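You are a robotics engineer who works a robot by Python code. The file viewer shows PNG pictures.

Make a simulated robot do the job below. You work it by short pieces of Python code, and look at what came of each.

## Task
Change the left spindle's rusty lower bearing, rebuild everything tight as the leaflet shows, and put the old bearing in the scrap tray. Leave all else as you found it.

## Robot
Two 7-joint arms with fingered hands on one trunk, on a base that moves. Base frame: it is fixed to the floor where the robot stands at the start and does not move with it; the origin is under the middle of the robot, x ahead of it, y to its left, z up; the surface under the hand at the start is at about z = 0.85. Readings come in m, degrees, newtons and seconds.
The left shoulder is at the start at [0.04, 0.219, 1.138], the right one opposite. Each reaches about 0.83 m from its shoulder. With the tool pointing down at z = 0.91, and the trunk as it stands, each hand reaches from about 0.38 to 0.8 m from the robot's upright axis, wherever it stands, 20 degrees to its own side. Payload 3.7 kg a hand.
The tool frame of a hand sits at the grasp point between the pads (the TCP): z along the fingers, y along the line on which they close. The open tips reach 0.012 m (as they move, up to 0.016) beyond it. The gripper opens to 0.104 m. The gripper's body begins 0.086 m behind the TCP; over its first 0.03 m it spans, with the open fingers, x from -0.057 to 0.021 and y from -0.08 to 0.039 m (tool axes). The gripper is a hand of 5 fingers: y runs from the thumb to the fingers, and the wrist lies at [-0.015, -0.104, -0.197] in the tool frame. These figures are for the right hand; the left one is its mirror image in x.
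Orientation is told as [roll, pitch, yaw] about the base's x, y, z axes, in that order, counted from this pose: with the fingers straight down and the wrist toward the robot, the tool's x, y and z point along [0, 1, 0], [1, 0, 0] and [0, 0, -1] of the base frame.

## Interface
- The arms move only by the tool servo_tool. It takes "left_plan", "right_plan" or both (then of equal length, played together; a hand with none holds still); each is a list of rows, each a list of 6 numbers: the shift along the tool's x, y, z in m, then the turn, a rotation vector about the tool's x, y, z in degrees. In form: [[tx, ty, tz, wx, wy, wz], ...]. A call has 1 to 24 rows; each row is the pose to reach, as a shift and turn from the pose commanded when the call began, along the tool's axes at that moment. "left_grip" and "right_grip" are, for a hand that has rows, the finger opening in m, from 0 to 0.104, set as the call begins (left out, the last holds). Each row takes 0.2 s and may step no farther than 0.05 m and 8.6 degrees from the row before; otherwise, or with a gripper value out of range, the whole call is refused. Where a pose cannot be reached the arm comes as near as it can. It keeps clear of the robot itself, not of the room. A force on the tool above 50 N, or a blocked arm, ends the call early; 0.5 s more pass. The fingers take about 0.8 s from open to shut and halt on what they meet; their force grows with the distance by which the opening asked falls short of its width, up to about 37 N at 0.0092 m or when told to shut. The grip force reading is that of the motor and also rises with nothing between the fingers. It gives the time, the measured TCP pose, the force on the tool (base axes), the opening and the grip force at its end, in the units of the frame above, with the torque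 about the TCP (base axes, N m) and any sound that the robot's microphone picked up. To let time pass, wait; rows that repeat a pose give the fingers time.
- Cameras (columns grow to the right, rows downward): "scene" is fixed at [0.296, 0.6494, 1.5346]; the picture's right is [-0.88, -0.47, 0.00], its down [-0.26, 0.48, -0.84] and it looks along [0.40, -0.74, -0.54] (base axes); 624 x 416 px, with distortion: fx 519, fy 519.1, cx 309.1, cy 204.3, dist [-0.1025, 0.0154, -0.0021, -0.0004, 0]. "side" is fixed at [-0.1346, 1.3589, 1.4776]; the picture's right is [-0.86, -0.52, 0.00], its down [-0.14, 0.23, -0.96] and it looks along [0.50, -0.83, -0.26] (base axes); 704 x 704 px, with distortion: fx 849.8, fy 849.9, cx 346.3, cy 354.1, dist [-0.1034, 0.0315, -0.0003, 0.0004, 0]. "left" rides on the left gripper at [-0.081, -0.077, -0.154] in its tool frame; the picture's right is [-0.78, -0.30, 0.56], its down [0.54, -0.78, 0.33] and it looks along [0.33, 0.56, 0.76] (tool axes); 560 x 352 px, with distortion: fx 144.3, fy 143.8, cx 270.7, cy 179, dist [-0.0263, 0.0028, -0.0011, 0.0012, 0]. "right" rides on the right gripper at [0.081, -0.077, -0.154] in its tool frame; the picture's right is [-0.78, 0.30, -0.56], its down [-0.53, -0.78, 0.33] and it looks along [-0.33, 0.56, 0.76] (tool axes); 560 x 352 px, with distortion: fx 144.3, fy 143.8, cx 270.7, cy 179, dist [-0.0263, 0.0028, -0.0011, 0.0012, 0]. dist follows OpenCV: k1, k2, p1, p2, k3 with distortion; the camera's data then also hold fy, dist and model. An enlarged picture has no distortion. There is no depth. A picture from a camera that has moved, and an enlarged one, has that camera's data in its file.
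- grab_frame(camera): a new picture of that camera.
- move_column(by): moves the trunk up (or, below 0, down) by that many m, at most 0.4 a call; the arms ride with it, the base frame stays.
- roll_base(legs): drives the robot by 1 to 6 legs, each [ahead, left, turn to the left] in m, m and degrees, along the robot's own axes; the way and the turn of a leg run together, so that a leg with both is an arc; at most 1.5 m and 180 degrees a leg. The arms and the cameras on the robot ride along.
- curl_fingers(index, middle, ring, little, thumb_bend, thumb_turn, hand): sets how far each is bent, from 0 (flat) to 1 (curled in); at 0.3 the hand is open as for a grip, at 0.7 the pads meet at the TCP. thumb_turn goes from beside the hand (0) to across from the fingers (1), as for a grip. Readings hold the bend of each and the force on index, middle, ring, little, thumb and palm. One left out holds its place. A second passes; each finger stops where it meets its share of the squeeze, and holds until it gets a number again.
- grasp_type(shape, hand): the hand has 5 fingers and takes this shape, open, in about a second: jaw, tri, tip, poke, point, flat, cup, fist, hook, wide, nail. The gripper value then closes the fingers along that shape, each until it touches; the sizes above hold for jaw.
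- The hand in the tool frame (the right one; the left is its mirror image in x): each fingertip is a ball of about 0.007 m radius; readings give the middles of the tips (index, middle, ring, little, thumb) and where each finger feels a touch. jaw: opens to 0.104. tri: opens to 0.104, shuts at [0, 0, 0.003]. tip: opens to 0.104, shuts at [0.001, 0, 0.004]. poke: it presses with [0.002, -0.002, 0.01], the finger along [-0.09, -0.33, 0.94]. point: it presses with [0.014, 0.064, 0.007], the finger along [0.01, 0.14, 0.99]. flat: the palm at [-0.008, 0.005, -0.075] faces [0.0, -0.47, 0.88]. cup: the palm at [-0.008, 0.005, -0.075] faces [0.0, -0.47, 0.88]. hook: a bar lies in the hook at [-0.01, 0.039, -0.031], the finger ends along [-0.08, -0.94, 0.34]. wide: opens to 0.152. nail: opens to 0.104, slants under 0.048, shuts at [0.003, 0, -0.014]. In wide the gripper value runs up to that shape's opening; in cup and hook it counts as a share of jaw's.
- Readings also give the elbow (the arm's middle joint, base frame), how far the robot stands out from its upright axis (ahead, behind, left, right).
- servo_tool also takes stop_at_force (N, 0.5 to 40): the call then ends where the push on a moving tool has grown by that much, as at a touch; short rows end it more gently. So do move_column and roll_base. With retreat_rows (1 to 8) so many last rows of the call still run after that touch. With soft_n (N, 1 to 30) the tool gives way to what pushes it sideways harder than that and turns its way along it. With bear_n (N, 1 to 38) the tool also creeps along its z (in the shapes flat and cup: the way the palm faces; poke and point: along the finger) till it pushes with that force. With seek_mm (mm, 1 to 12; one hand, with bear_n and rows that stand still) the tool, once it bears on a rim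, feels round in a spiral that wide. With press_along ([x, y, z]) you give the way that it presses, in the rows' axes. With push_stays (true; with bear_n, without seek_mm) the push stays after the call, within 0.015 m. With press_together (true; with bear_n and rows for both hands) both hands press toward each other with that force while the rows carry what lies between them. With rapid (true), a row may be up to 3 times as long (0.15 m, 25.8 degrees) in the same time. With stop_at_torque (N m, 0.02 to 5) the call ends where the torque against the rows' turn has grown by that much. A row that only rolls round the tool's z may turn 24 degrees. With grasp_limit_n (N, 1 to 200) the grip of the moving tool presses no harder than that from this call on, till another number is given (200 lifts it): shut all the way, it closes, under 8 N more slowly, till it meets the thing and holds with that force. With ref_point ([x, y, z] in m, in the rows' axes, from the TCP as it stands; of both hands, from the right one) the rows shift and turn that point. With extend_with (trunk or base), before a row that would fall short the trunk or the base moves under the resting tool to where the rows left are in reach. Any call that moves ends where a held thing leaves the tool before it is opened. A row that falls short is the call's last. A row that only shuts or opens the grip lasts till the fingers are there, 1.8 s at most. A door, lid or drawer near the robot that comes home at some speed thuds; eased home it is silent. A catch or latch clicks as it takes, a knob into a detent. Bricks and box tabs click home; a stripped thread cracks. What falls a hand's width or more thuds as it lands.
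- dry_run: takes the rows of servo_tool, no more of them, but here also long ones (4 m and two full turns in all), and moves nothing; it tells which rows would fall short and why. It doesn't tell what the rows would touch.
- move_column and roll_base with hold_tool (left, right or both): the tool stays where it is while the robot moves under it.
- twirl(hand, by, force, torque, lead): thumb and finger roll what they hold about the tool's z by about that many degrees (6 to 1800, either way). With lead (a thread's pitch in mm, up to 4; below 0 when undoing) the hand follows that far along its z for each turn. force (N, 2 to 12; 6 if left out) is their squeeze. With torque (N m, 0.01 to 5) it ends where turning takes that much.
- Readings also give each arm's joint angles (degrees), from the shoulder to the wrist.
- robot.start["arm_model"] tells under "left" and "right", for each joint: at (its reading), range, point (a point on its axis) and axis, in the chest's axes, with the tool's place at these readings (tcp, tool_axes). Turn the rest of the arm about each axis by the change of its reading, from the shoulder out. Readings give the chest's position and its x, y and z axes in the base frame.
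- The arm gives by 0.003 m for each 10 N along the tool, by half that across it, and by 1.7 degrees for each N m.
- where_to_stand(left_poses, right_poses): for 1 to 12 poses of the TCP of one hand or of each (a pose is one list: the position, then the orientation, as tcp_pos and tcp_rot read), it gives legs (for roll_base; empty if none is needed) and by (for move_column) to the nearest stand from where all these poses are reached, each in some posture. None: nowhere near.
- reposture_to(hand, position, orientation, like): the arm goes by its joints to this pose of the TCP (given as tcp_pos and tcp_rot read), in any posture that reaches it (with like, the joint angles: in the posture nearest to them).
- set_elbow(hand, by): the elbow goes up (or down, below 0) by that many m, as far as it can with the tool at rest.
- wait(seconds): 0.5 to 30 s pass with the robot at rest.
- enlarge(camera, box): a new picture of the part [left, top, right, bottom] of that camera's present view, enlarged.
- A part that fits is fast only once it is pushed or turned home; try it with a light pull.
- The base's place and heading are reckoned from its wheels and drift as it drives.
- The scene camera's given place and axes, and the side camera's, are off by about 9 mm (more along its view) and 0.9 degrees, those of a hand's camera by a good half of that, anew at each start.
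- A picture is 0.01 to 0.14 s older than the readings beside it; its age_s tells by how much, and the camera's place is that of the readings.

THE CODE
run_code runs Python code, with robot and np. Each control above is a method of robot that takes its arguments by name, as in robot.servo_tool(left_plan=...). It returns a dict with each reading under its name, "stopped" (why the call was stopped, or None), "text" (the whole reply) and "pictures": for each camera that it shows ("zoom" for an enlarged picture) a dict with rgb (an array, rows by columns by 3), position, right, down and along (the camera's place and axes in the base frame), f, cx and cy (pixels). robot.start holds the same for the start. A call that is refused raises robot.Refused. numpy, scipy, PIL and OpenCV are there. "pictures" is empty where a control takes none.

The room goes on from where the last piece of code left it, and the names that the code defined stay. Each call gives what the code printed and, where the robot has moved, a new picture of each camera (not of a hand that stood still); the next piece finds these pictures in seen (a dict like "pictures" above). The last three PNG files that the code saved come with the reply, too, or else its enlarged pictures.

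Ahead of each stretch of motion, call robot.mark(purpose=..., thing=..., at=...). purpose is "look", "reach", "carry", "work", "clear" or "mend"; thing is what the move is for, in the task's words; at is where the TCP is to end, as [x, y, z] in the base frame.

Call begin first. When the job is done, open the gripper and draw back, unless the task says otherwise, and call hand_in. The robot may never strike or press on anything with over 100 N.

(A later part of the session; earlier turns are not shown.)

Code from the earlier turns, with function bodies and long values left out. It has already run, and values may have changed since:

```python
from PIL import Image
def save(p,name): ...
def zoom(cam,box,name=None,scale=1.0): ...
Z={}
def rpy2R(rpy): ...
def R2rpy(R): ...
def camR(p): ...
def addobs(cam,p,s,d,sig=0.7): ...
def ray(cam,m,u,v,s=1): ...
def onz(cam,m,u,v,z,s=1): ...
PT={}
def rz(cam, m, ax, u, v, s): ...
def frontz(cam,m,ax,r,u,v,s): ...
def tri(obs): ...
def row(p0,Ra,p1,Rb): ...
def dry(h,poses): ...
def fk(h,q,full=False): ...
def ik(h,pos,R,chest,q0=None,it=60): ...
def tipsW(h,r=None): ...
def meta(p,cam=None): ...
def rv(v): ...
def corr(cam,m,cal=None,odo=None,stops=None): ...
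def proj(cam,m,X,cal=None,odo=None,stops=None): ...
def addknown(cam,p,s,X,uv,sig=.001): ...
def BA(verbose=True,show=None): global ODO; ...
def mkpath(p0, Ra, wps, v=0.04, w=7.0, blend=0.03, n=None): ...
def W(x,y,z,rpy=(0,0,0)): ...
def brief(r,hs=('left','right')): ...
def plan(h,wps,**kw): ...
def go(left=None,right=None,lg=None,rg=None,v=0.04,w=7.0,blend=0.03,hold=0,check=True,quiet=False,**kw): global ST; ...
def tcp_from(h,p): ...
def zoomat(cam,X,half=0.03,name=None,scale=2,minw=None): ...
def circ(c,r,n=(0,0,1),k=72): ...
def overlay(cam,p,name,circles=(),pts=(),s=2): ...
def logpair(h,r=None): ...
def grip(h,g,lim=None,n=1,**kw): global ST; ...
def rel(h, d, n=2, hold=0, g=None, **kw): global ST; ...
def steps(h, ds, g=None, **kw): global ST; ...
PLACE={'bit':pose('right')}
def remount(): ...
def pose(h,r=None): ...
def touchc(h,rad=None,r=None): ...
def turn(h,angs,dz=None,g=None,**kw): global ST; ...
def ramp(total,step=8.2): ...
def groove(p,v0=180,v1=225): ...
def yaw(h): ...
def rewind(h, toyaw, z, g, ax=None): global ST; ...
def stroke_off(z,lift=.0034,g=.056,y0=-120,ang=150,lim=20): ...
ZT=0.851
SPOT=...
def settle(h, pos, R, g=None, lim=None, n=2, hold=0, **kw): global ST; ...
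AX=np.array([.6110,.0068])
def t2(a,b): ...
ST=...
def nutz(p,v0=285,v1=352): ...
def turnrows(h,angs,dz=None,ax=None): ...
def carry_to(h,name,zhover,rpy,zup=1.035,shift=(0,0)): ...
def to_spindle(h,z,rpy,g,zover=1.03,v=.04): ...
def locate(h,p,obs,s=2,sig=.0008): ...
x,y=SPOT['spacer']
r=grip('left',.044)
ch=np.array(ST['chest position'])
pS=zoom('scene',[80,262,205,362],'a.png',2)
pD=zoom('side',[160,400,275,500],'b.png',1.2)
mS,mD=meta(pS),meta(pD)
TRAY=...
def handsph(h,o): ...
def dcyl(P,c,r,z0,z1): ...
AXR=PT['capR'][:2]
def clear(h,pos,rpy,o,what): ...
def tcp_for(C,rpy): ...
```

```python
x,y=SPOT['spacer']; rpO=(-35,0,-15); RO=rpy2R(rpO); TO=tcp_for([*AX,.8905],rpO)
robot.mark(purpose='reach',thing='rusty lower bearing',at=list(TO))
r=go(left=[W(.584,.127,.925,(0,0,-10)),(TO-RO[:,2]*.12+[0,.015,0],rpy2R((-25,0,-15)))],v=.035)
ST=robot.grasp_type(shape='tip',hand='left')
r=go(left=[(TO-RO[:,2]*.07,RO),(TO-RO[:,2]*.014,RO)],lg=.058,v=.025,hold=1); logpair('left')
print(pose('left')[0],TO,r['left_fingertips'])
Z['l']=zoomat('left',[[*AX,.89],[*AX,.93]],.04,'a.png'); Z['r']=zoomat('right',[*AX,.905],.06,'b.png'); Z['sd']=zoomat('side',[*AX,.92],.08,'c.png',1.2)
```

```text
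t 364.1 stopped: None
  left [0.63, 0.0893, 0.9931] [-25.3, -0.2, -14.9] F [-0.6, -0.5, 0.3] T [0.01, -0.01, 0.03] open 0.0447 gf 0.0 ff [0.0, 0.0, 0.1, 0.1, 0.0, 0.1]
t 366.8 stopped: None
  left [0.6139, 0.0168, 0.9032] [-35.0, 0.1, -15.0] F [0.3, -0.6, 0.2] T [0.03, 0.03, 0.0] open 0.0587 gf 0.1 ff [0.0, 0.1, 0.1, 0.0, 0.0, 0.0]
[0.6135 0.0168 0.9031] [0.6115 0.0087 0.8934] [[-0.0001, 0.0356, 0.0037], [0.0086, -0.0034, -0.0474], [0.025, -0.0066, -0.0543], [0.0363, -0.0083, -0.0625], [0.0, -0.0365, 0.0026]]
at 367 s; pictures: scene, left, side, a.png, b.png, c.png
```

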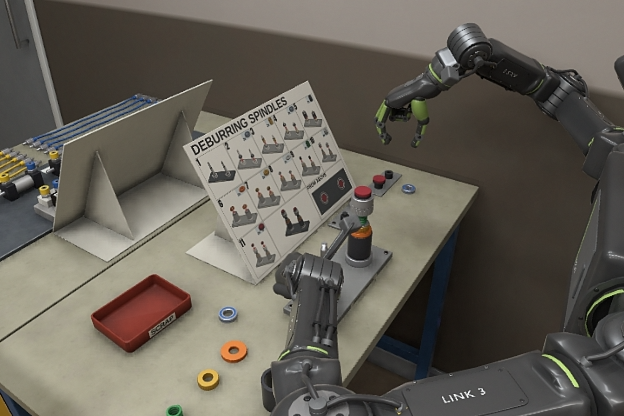

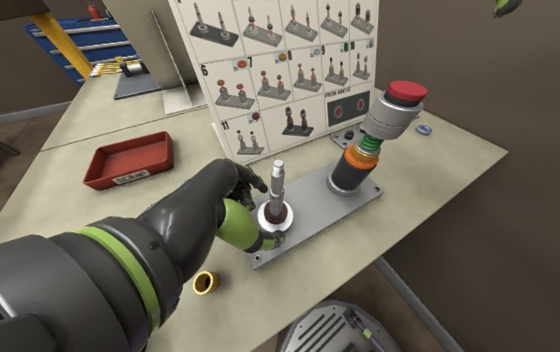

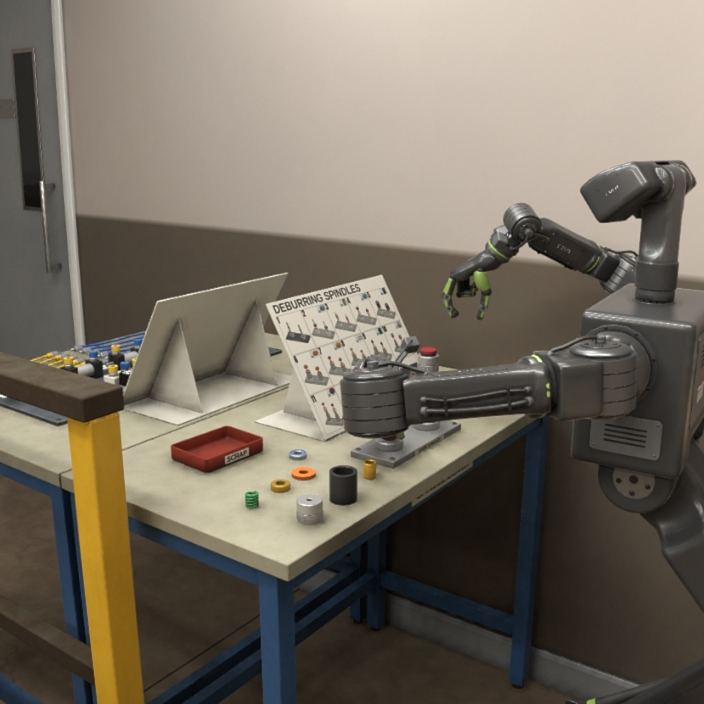

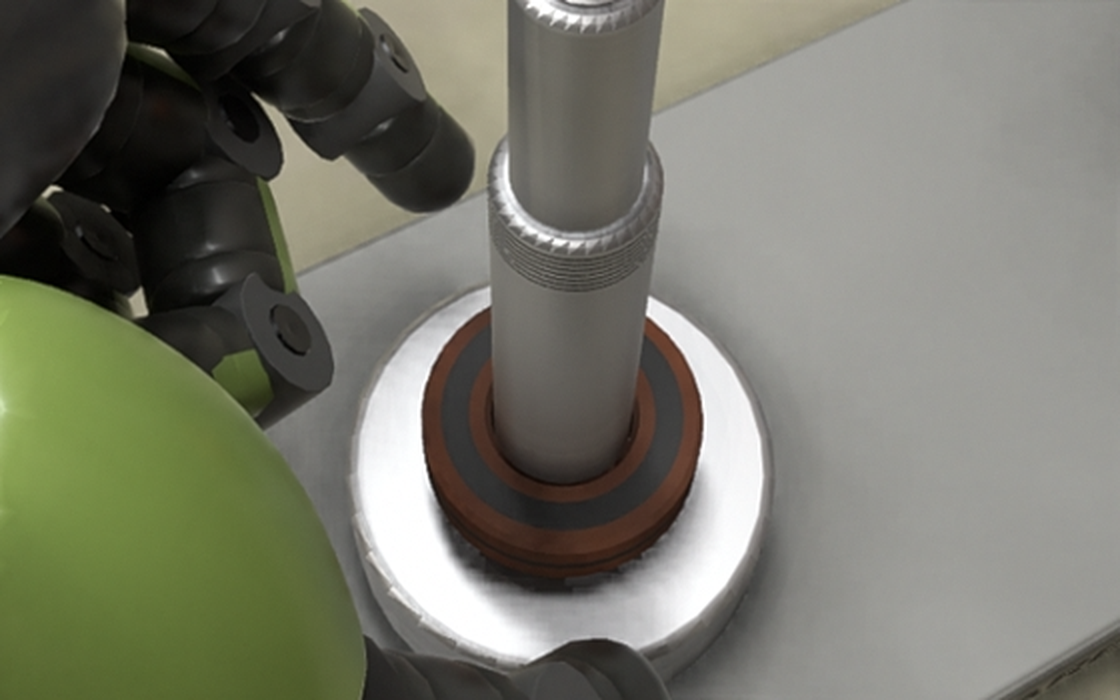

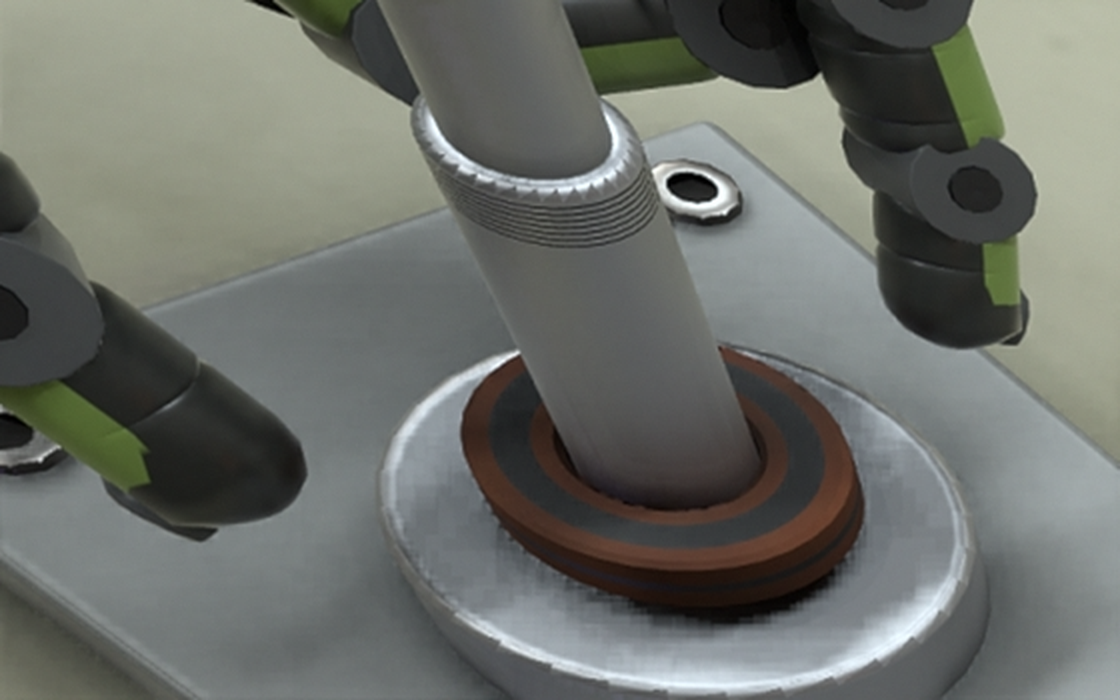

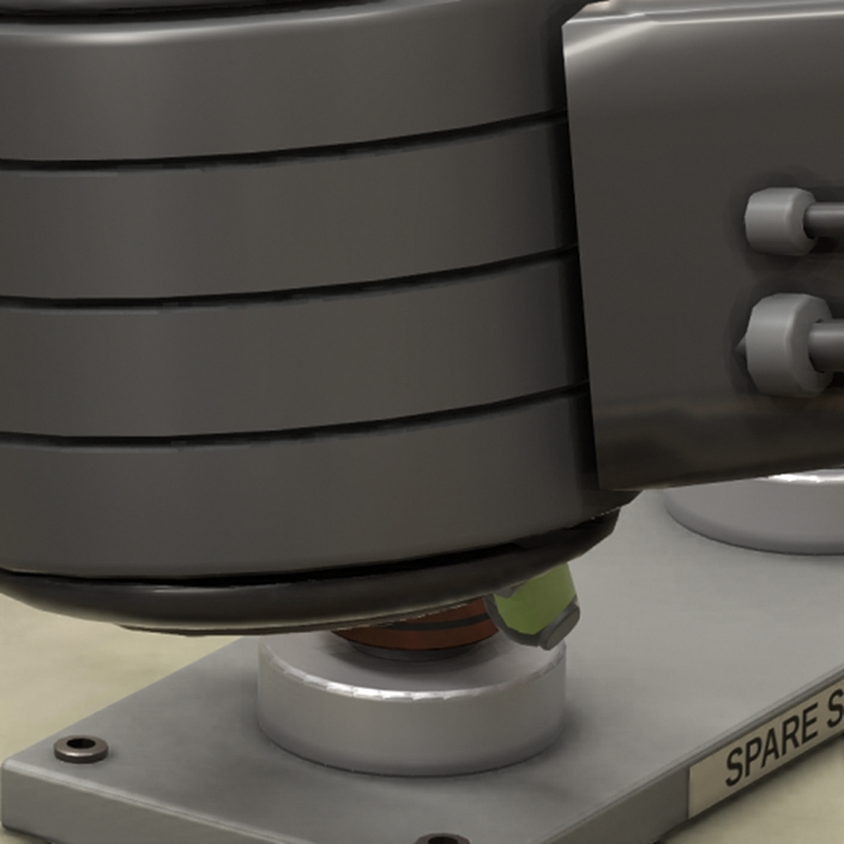

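```python
ml,mr=meta(Z['l']),meta(Z['r'])
def t2(a,b): return tri([('left',ml,*a,2),('right',mr,*b,2)])
I_,T_,B_=t2((418,156),(950,283)),t2((600,715),(228,455)),t2((563,419),(658,447))
print(I_,T_,B_); Tw=tipsW('left',ST); p_,R=pose('left'); print(p_+R@np.array(ST['left_fingertips'][0]),p_+R@np.array(ST['left_fingertips'][4]))
d1=B_-[0,0,.004]-(I_+T_)/2; d2=TO-p_; print(d1*1000,d2*1000)
```

```text
[0.6505 0.006  0.8974] [0.5794 0.0248 0.8957] [0.6115 0.0082 0.8904]
[0.6473 0.0055 0.9   ] [0.5778 0.0247 0.901 ]
[ -3.512   -7.2182 -10.1357] [-1.9659 -8.0364 -9.6943]
at 367 s; pictures: none, as the robot has not moved
```

```python
d=(d1+d2)/2
r=steps('left',[d*.55,d],g=.048); print(pose('left')[0])
r=grip('left',0.0,10,n=2); touchc('left')
Z['l']=zoomat('left',[[*AX,.89]],.04,'a.png')
robot.mark(purpose='work',thing='rusty lower bearing: pull it off its seat',at=[TO[0],TO[1],.915])
r=rel('left',[0,0,.02],n=6,stop_at_force=8); touchc('left'); print(pose('left')[0])
Z['r']=zoomat('right',[*AX,.905],.06,'b.png'); Z['l']=zoomat('left',[[*AX,.91]],.04,'c.png')
```

```text
t 367.7 stopped: None
  left [0.6106, 0.0079, 0.8929] [-35.0, 0.1, -15.0] F [-0.4, -1.1, -0.4] T [0.0, -0.01, 0.03] open 0.046 gf 0.0 ff [0.1, 0.1, 0.0, 0.1, 0.0, 0.0]
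[0.6105 0.0086 0.8933]
t 369.4 stopped: None
  left [0.6111, 0.0078, 0.8931] [-35.0, 0.1, -15.0] F [0.66, -0.17, 0.28] T [0.02, -0.04, -0.01] open 0.0284 gf 9.9 ff [10.1, 0.1, 0.1, 0.0, 9.0, 0.0]
   tips [0.0005, 0.0209, 0.0043] [0.0094, -0.0037, -0.054] [0.0001, -0.0227, 0.0028]
   touch [[0.0, 0.0158, 0.0043], None, None, None, [0.0001, -0.0165, 0.0038]]
t 370.9 stopped: None
  left [0.6105, 0.0084, 0.9125] [-35.0, 0.0, -15.0] F [2.9, -1.0, -0.9] T [-0.02, -0.01, -0.02] open 0.0273 gf 9.4 ff [11.0, 0.0, 0.0, 0.0, 8.7, 0.0]
   touch [[-0.001, 0.0174, 0.0044], None, None, None, [-0.0004, -0.0167, 0.0033]]
[0.6099 0.0085 0.9137]
at 371 s; pictures: scene, left, side, a.png, b.png, c.png
```

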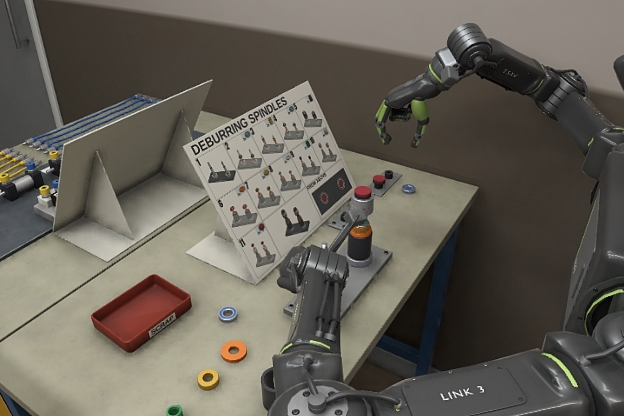

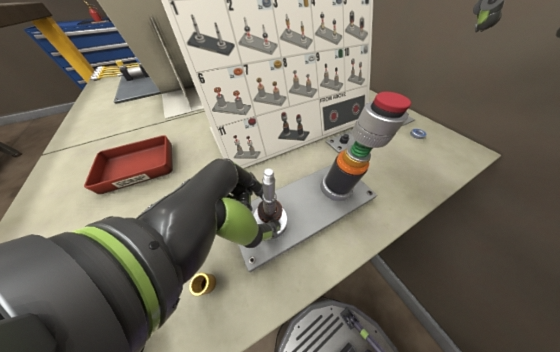

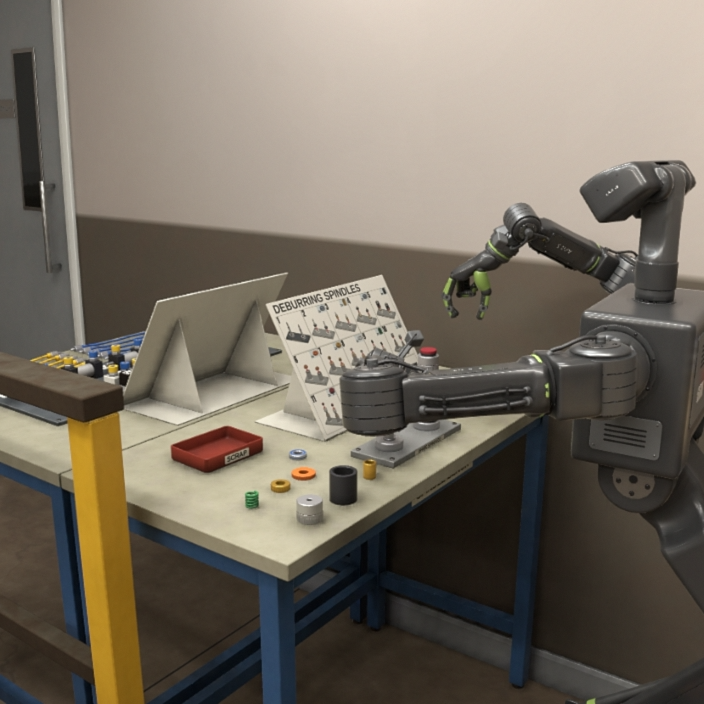

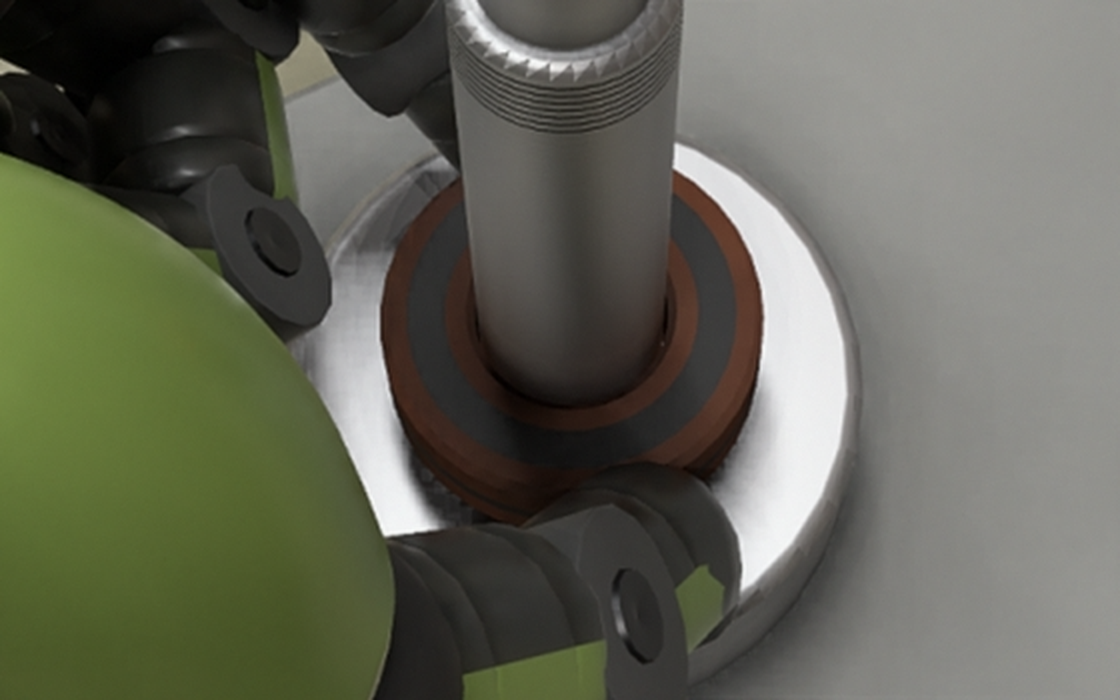

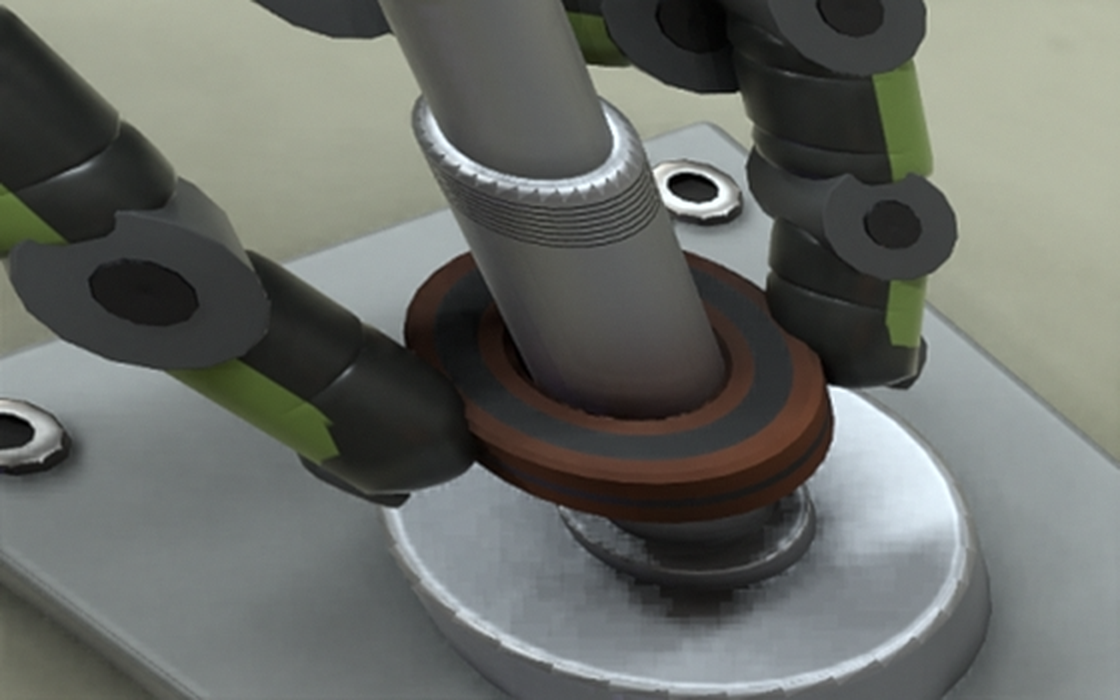

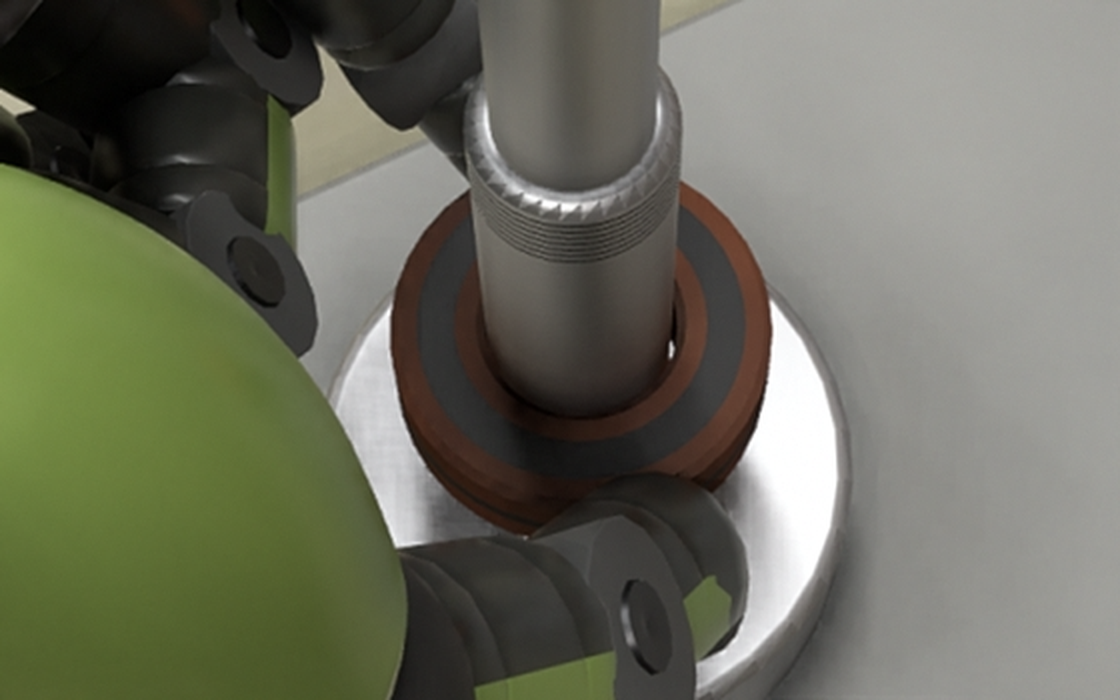

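```python
TT=np.array([.88,.175,.868]); rpT=(-20,0,35)
robot.mark(purpose='carry',thing='old bearing to the scrap tray',at=list(TT))
r=steps('left',[[.0008,0,.006*i+.002] for i in range(1,9)],stop_at_force=6); touchc('left'); p0,R=pose('left'); print(p0)
assert not r['stopped']
r=go(left=[(np.array([TO[0],TO[1],.975]),R),(np.array([TO[0],TO[1],1.04]),R),W(.80,.16,1.0,(-24,0,22)),W(TT[0],TT[1],.95,rpT),W(TT[0],TT[1],.90,rpT)],blend=.025,v=.035); touchc('left'); print(pose('left')[0],r['left_joint angles'])
Z['l']=zoomat('left',[TT],.08,'a.png'); Z['sd']=zoomat('side',[TT+[0,0,.02]],.1,'b.png',1.2)
```

```text
t 373.3 stopped: None
  left [0.6096, 0.008, 0.963] [-35.0, 0.1, -15.0] F [-0.2, 0.4, -0.9] T [0.0, -0.05, 0.02] open 0.0274 gf 10.3 ff [10.0, 0.0, 0.1, 0.0, 9.8, 0.0]
   touch [[-0.0008, 0.0168, 0.0037], None, None, None, [0.0, -0.017, 0.0023]]
[0.6099 0.0081 0.963 ]
t 376.8 stopped: None
  left [0.8826, 0.1741, 0.9003] [-19.8, -0.4, 34.7] F [0.0, -0.3, -1.0] T [0.03, -0.05, 0.02] open 0.0285 gf 9.9 ff [10.0, 0.0, 0.0, 0.0, 10.1, 0.0]
   touch [[-0.001, 0.0154, 0.0032], None, None, None, [-0.0006, -0.0183, 0.0033]]
[0.883  0.1748 0.9001] [88.7, 13.3, -101.4, 36.0, 70.1, -48.9, 76.2]
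at 377 s; pictures: scene, left, side, a.png, b.png
```

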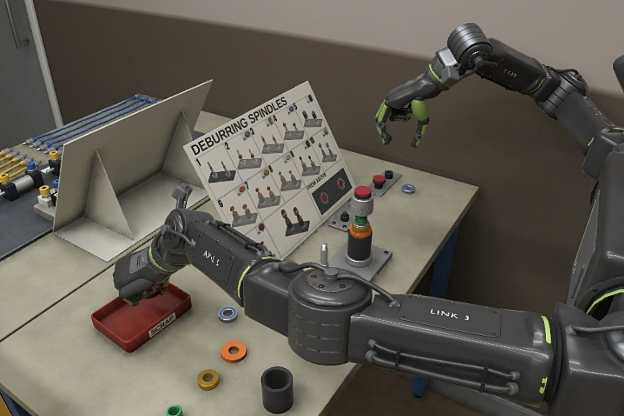

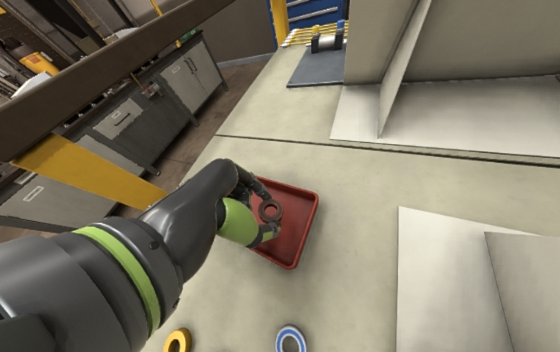

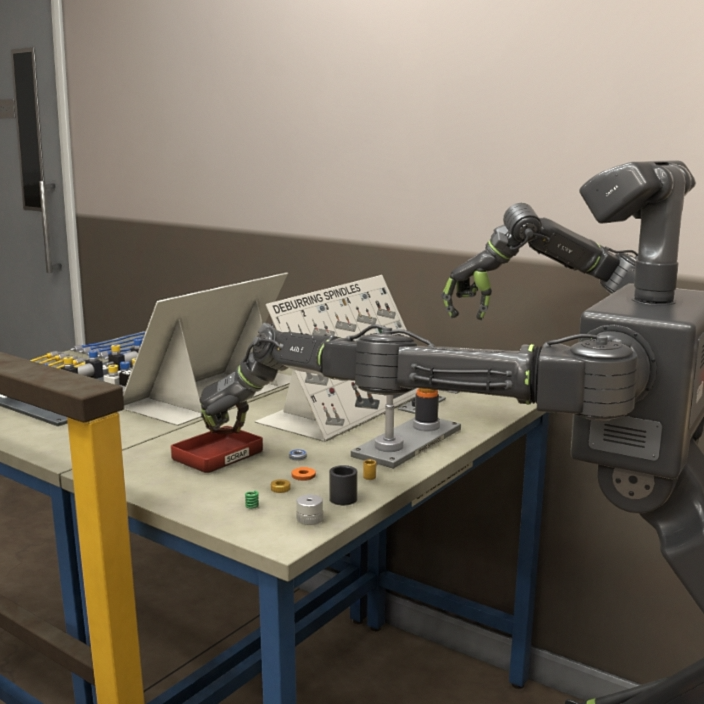

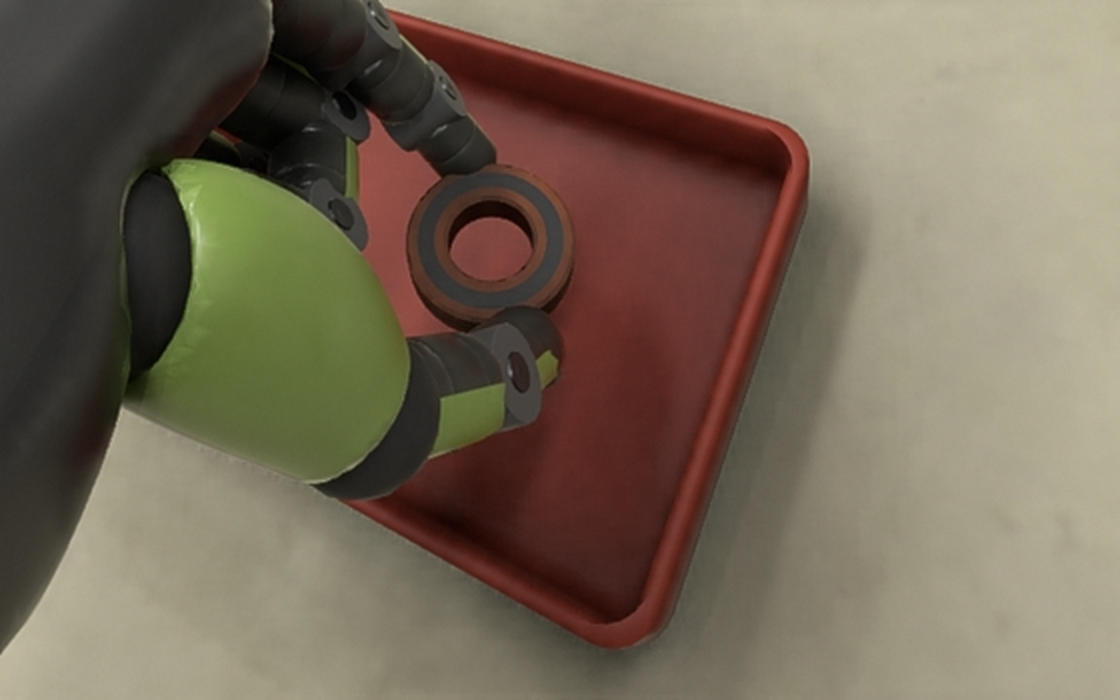

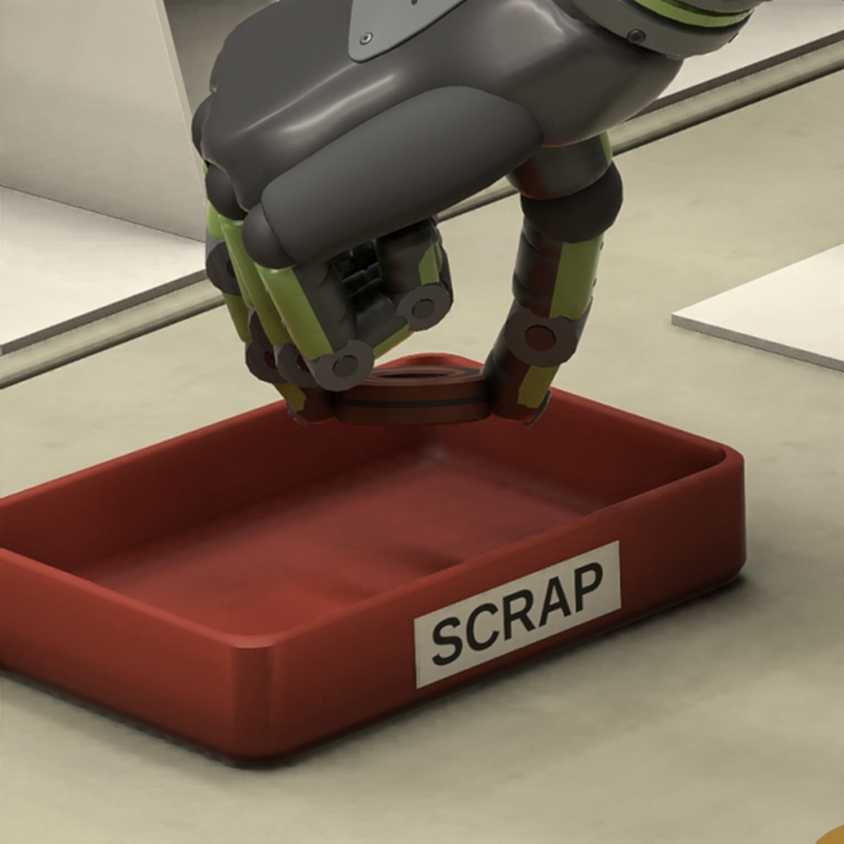

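```python
r=steps('left',[[-.002,0,-.01],[-.002,0,-.02],[-.002,0,-.028],[-.002,0,-.032],[-.002,0,-.036]],stop_at_force=1.5); print(pose('left')[0],r['left_elbow'])
robot.mark(purpose='clear',thing='old bearing',at=[.87,.18,.96])
r=grip('left',.044)
Z['l']=zoomat('left',[TT],.08,'a.png'); Z['sd']=zoomat('side',[TT+[0,0,.02]],.1,'b.png',1.0)
```

```text
t 379.1 stopped: stopped in row 5 (left hand): the force on the tool changed by as much as was asked; the commanded pose now lies on the row's line, as far along as the tool got
  left [0.8796, 0.1735, 0.8669] [-19.9, -0.4, 34.7] F [-1.1, -0.4, 0.2] T [-0.01, 0.02, -0.02] open 0.0285 gf 10.1 ff [10.0, 0.0, 0.0, 0.0, 10.7, 0.0]
[0.8792 0.1739 0.8667] [0.468, 0.2755, 1.098]
t 381.0 stopped: None
  left [0.8792, 0.173, 0.8672] [-19.9, -0.3, 34.9] F [0.25, 0.08, 0.73] T [-0.01, 0.05, 0.01] open 0.0452 gf 0.1 ff [0.0, 0.0, 0.1, 0.1, 1.4, 0.0]
   tips [-0.0001, 0.0292, 0.0036] [0.009, -0.0045, -0.0472] [0.0, -0.0318, 0.0025]
at 381 s; pictures: scene, left, side, a.png, b.png
```

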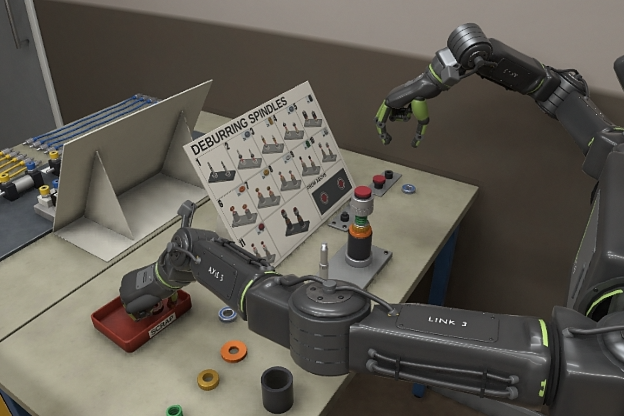

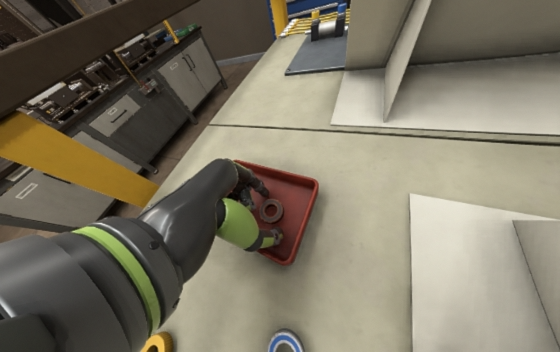

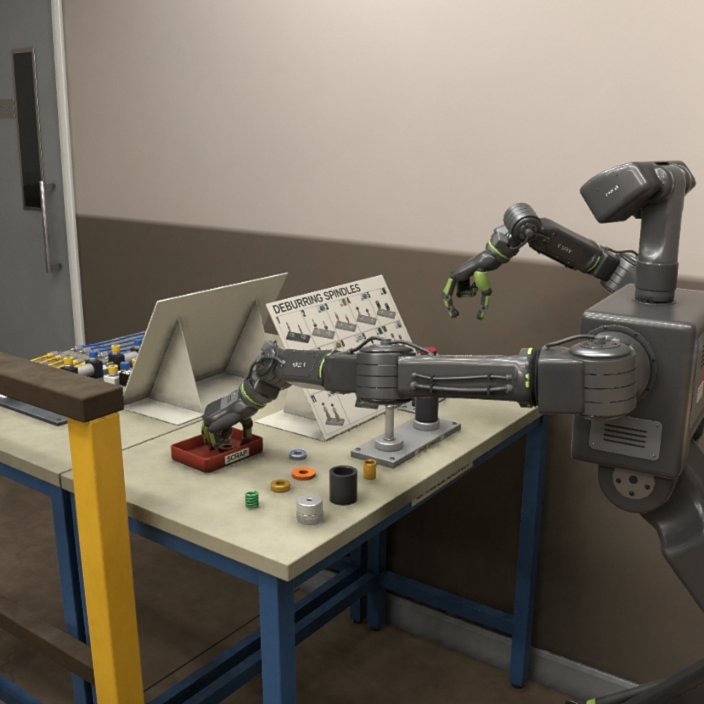

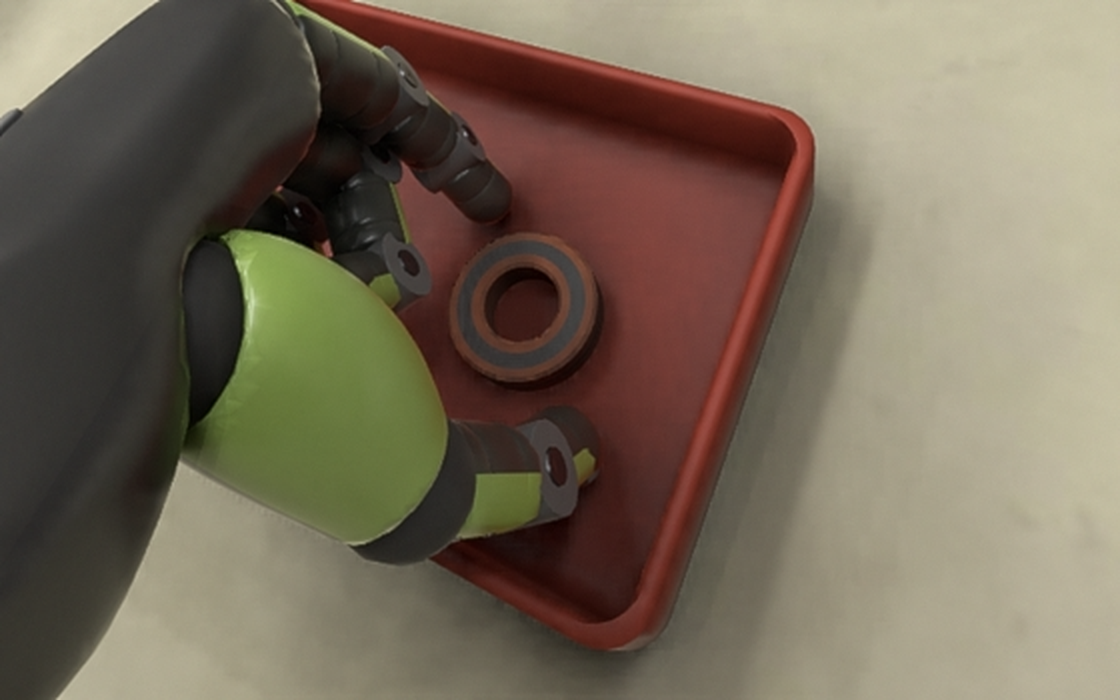

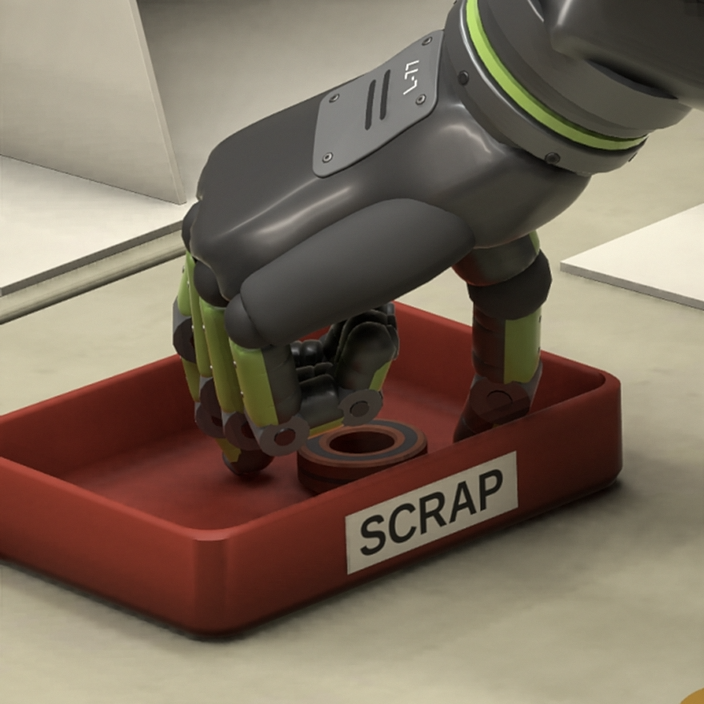

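```python
NB=PT['nb']; rpN=(30,0,-45); RN=rpy2R(rpN); TN=tcp_for([NB[0],NB[1],.8592],rpN)
ST=robot.grasp_type(shape='tip',hand='right')
robot.mark(purpose='reach',thing='new bearing',at=list(TN))
p0,R=pose('left')
r=go(left=[(p0+[0,0,.09],R),W(.68,.31,.96,(0,0,-20))],right=[(TN-RN[:,2]*.08+[0,0,.03],RN),(TN+[0,0,.014],RN)],rg=.056,v=.035,hold=1); logpair('right'); logpair('left')
print(pose('right')[0],TN,r['right_fingertips'],r['right_joint angles'])
Z['r']=zoomat('right',[NB],.05,'a.png'); Z['sc']=zoomat('scene',[NB+[0,0,.01]],.06,'b.png')
```

```text
t 383.4 stopped: stopped in row 5 (right hand): the arm was blocked; the commanded pose is now the measured one
  left [0.8706, 0.1778, 0.9515] [-19.9, -0.7, 33.5] F [-0.3, -0.1, 0.0] T [0.01, 0.02, 0.04] open 0.0436 gf 0.1 ff [0.0, 0.0, 0.1, 0.1, 0.1, 0.0]
  right [0.5768, -0.3393, 1.0422] [9.2, -2.9, -8.7] F [-0.2, 0.1, 0.4] T [-0.02, -0.01, -0.01] open 0.0561 gf 2.8 ff [0.0, 0.0, 0.1, 0.0, 0.0, 0.1]
[ 0.5778 -0.3395  1.0423] [ 0.6045 -0.4656  0.8622] [[-0.0001, 0.0324, 0.0039], [-0.0094, -0.0024, -0.0474], [-0.0256, -0.0075, -0.0568], [-0.0358, -0.0083, -0.0619], [-0.0005, -0.036, 0.0044]] [87.5, 80.3, -66.1, 118.6, -104.0, 75.7, -129.5]
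at 383 s; pictures: scene, right, left, side, a.png, b.png
```

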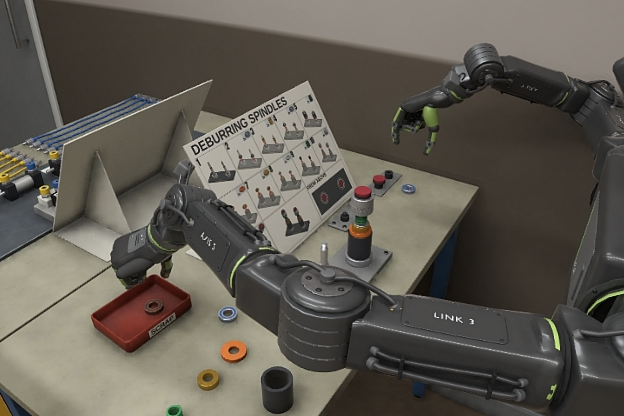

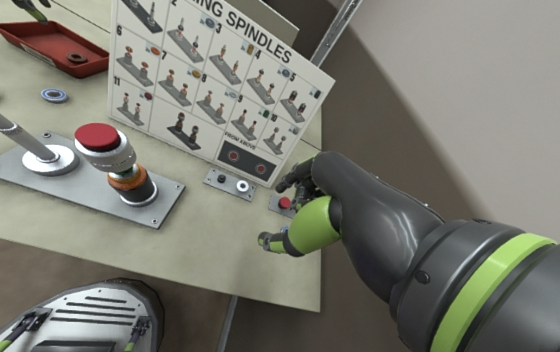

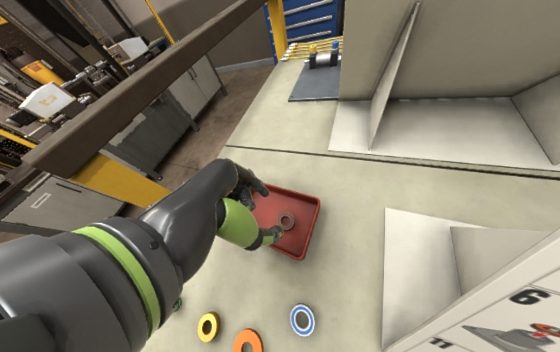

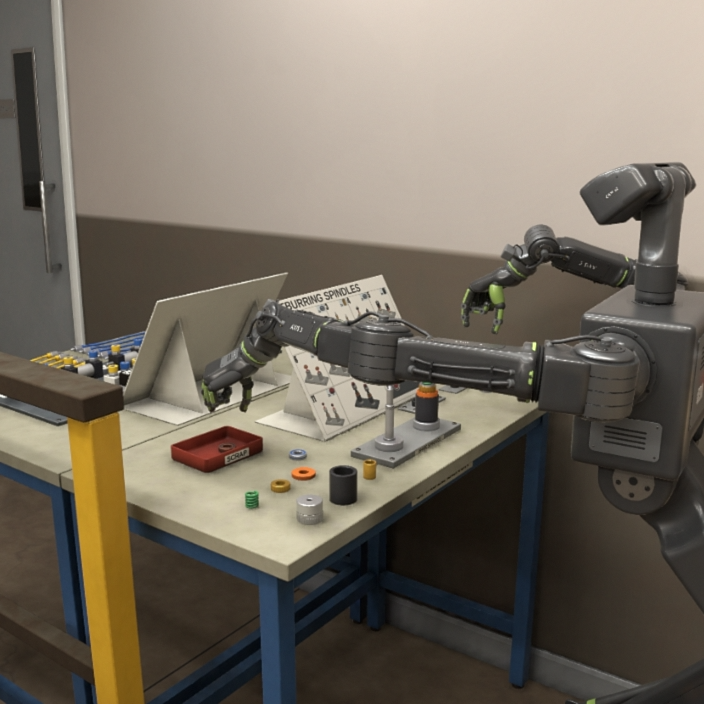

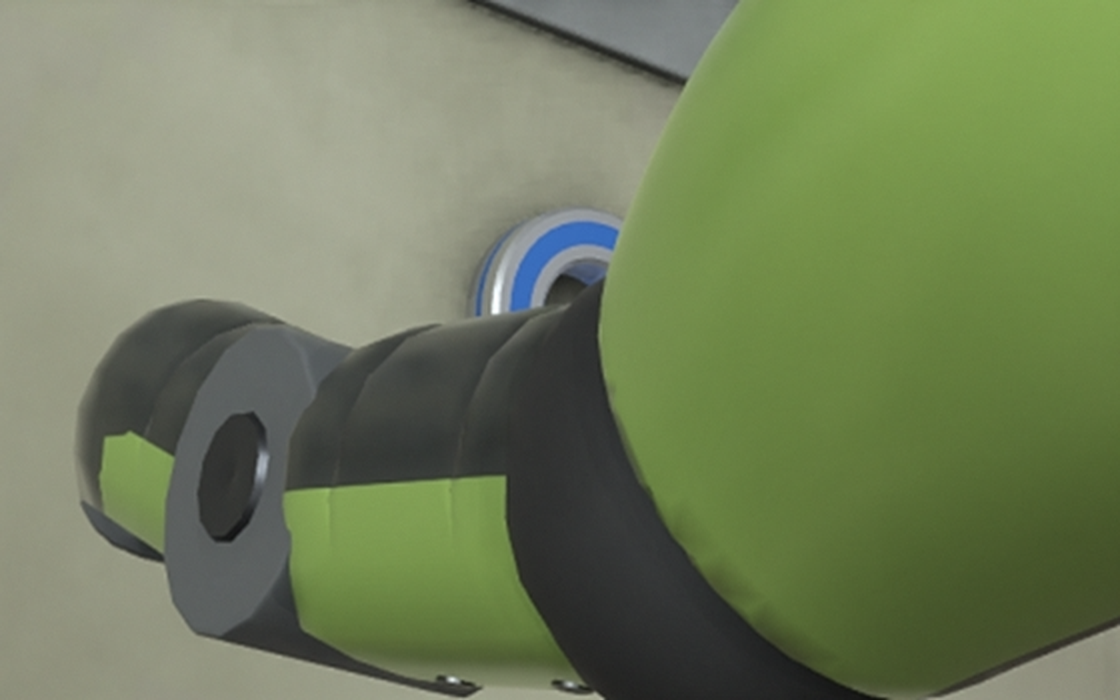

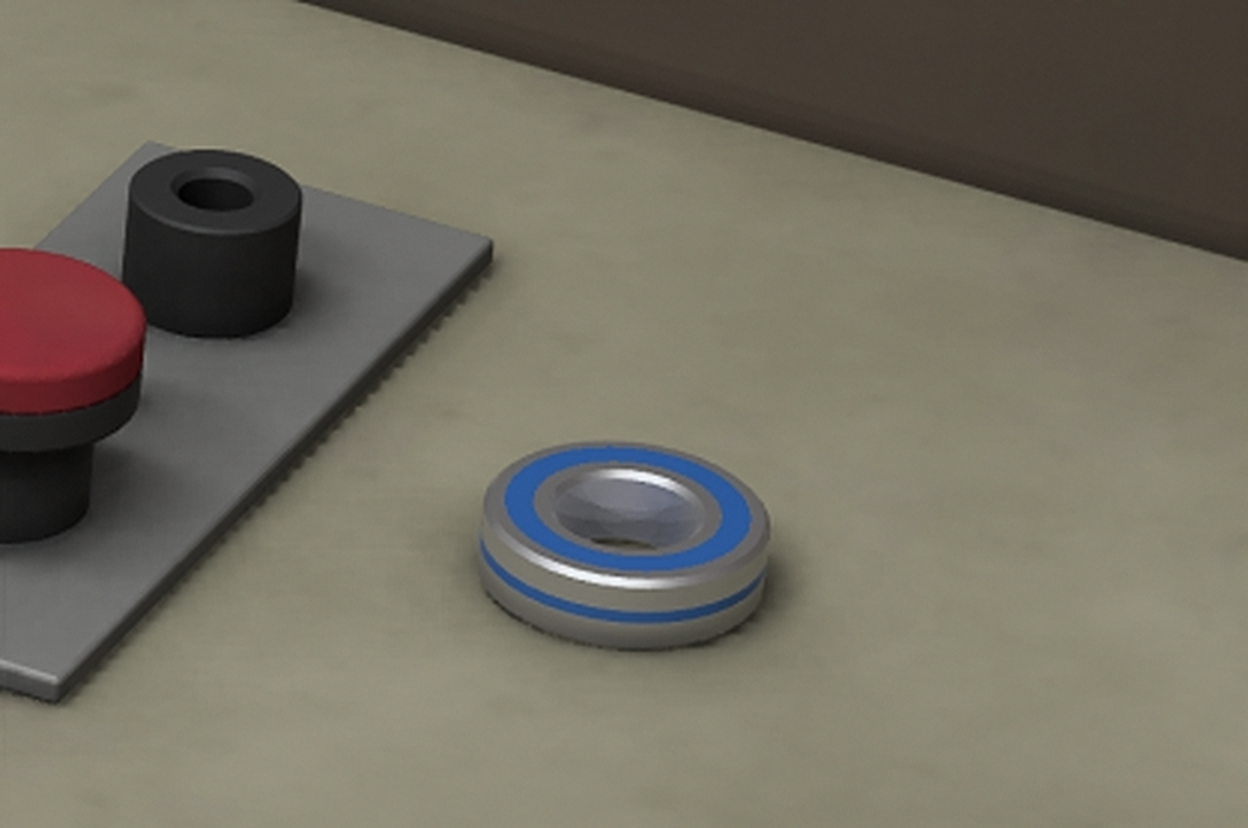

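```python
print(r['text'])
pS=zoom('scene',[440,30,624,300],'a.png',2); pD=zoom('side',[480,190,704,420],'b.png',1.4)
pL=robot.grab_frame(camera='right')['pictures']['right']; Image.fromarray(pL['rgb'].astype(np.uint8)).resize((1400,880),Image.LANCZOS).save('c.png')
```

```text
time_s: 383.4
left_tcp_pos: [0.8706, 0.1778, 0.9515]
left_tcp_rot: [-19.9, -0.7, 33.5]
left_wrist_force: [-0.3, -0.1, 0.0]
left_torque: [0.01, 0.02, 0.04]
left_opening: 0.0436
left_grasp_force: 0.1
left_shape: tip
left_bend: [0.52, 0.93, 0.95, 0.96, 0.53, 1.0]
left_finger forces: [0.0, 0.0, 0.1, 0.1, 0.1, 0.0]
left_fingertips: [[-0.0001, 0.0292, 0.0036], [0.009, -0.0045, -0.0472], [0.0252, -0.0072, -0.0567], [0.0358, -0.009, -0.0622], [0.0002, -0.0301, 0.0033]]
left_joint angles: [93.9, 18.8, -99.1, 46.4, 69.0, -54.6, 77.3]
left_elbow: [0.4641, 0.3037, 1.1428]
right_tcp_pos: [0.5768, -0.3393, 1.0422]
right_tcp_rot: [9.2, -2.9, -8.7]
right_wrist_force: [-0.2, 0.1, 0.4]
right_torque: [-0.02, -0.01, -0.01]
right_opening: 0.0561
right_grasp_force: 2.8
right_shape: tip
right_bend: [0.5, 0.94, 0.96, 0.97, 0.45, 1.0]
right_finger forces: [0.0, 0.0, 0.1, 0.0, 0.0, 0.1]
right_fingertips: [[-0.0001, 0.0324, 0.0039], [-0.0094, -0.0024, -0.0474], [-0.0256, -0.0075, -0.0568], [-0.0358, -0.0083, -0.0619], [-0.0005, -0.036, 0.0044]]
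right_joint angles: [87.5, 80.3, -66.1, 118.6, -104.0, 75.7, -129.5]
right_elbow: [0.2318, -0.5279, 1.1326]
left joints allow a turn about the tool's z of: [60.0, -20.0]
right joints allow a turn about the tool's z of: [320.0, -30.0]
the right forearm leant on something, up to 26 N
trunk travel left (down, up): [-0.367, 0.104]
robot x, y, heading: [0.1192, 0.0021, 0.4]
stands out: [0.795, 0.365, 0.37, 0.599]
chest position: [0.12, -0.001, 1.1273]
chest axes: [[1.0, 0.0018, -0.0026], [-0.0018, 1.0, 0.0014], [0.0026, -0.0014, 1.0]]
stops so far: 1
stopped in row 5 (right hand): the arm was blocked; the commanded pose is now the measured one
at 383 s; pictures: a.png, b.png, c.png
```

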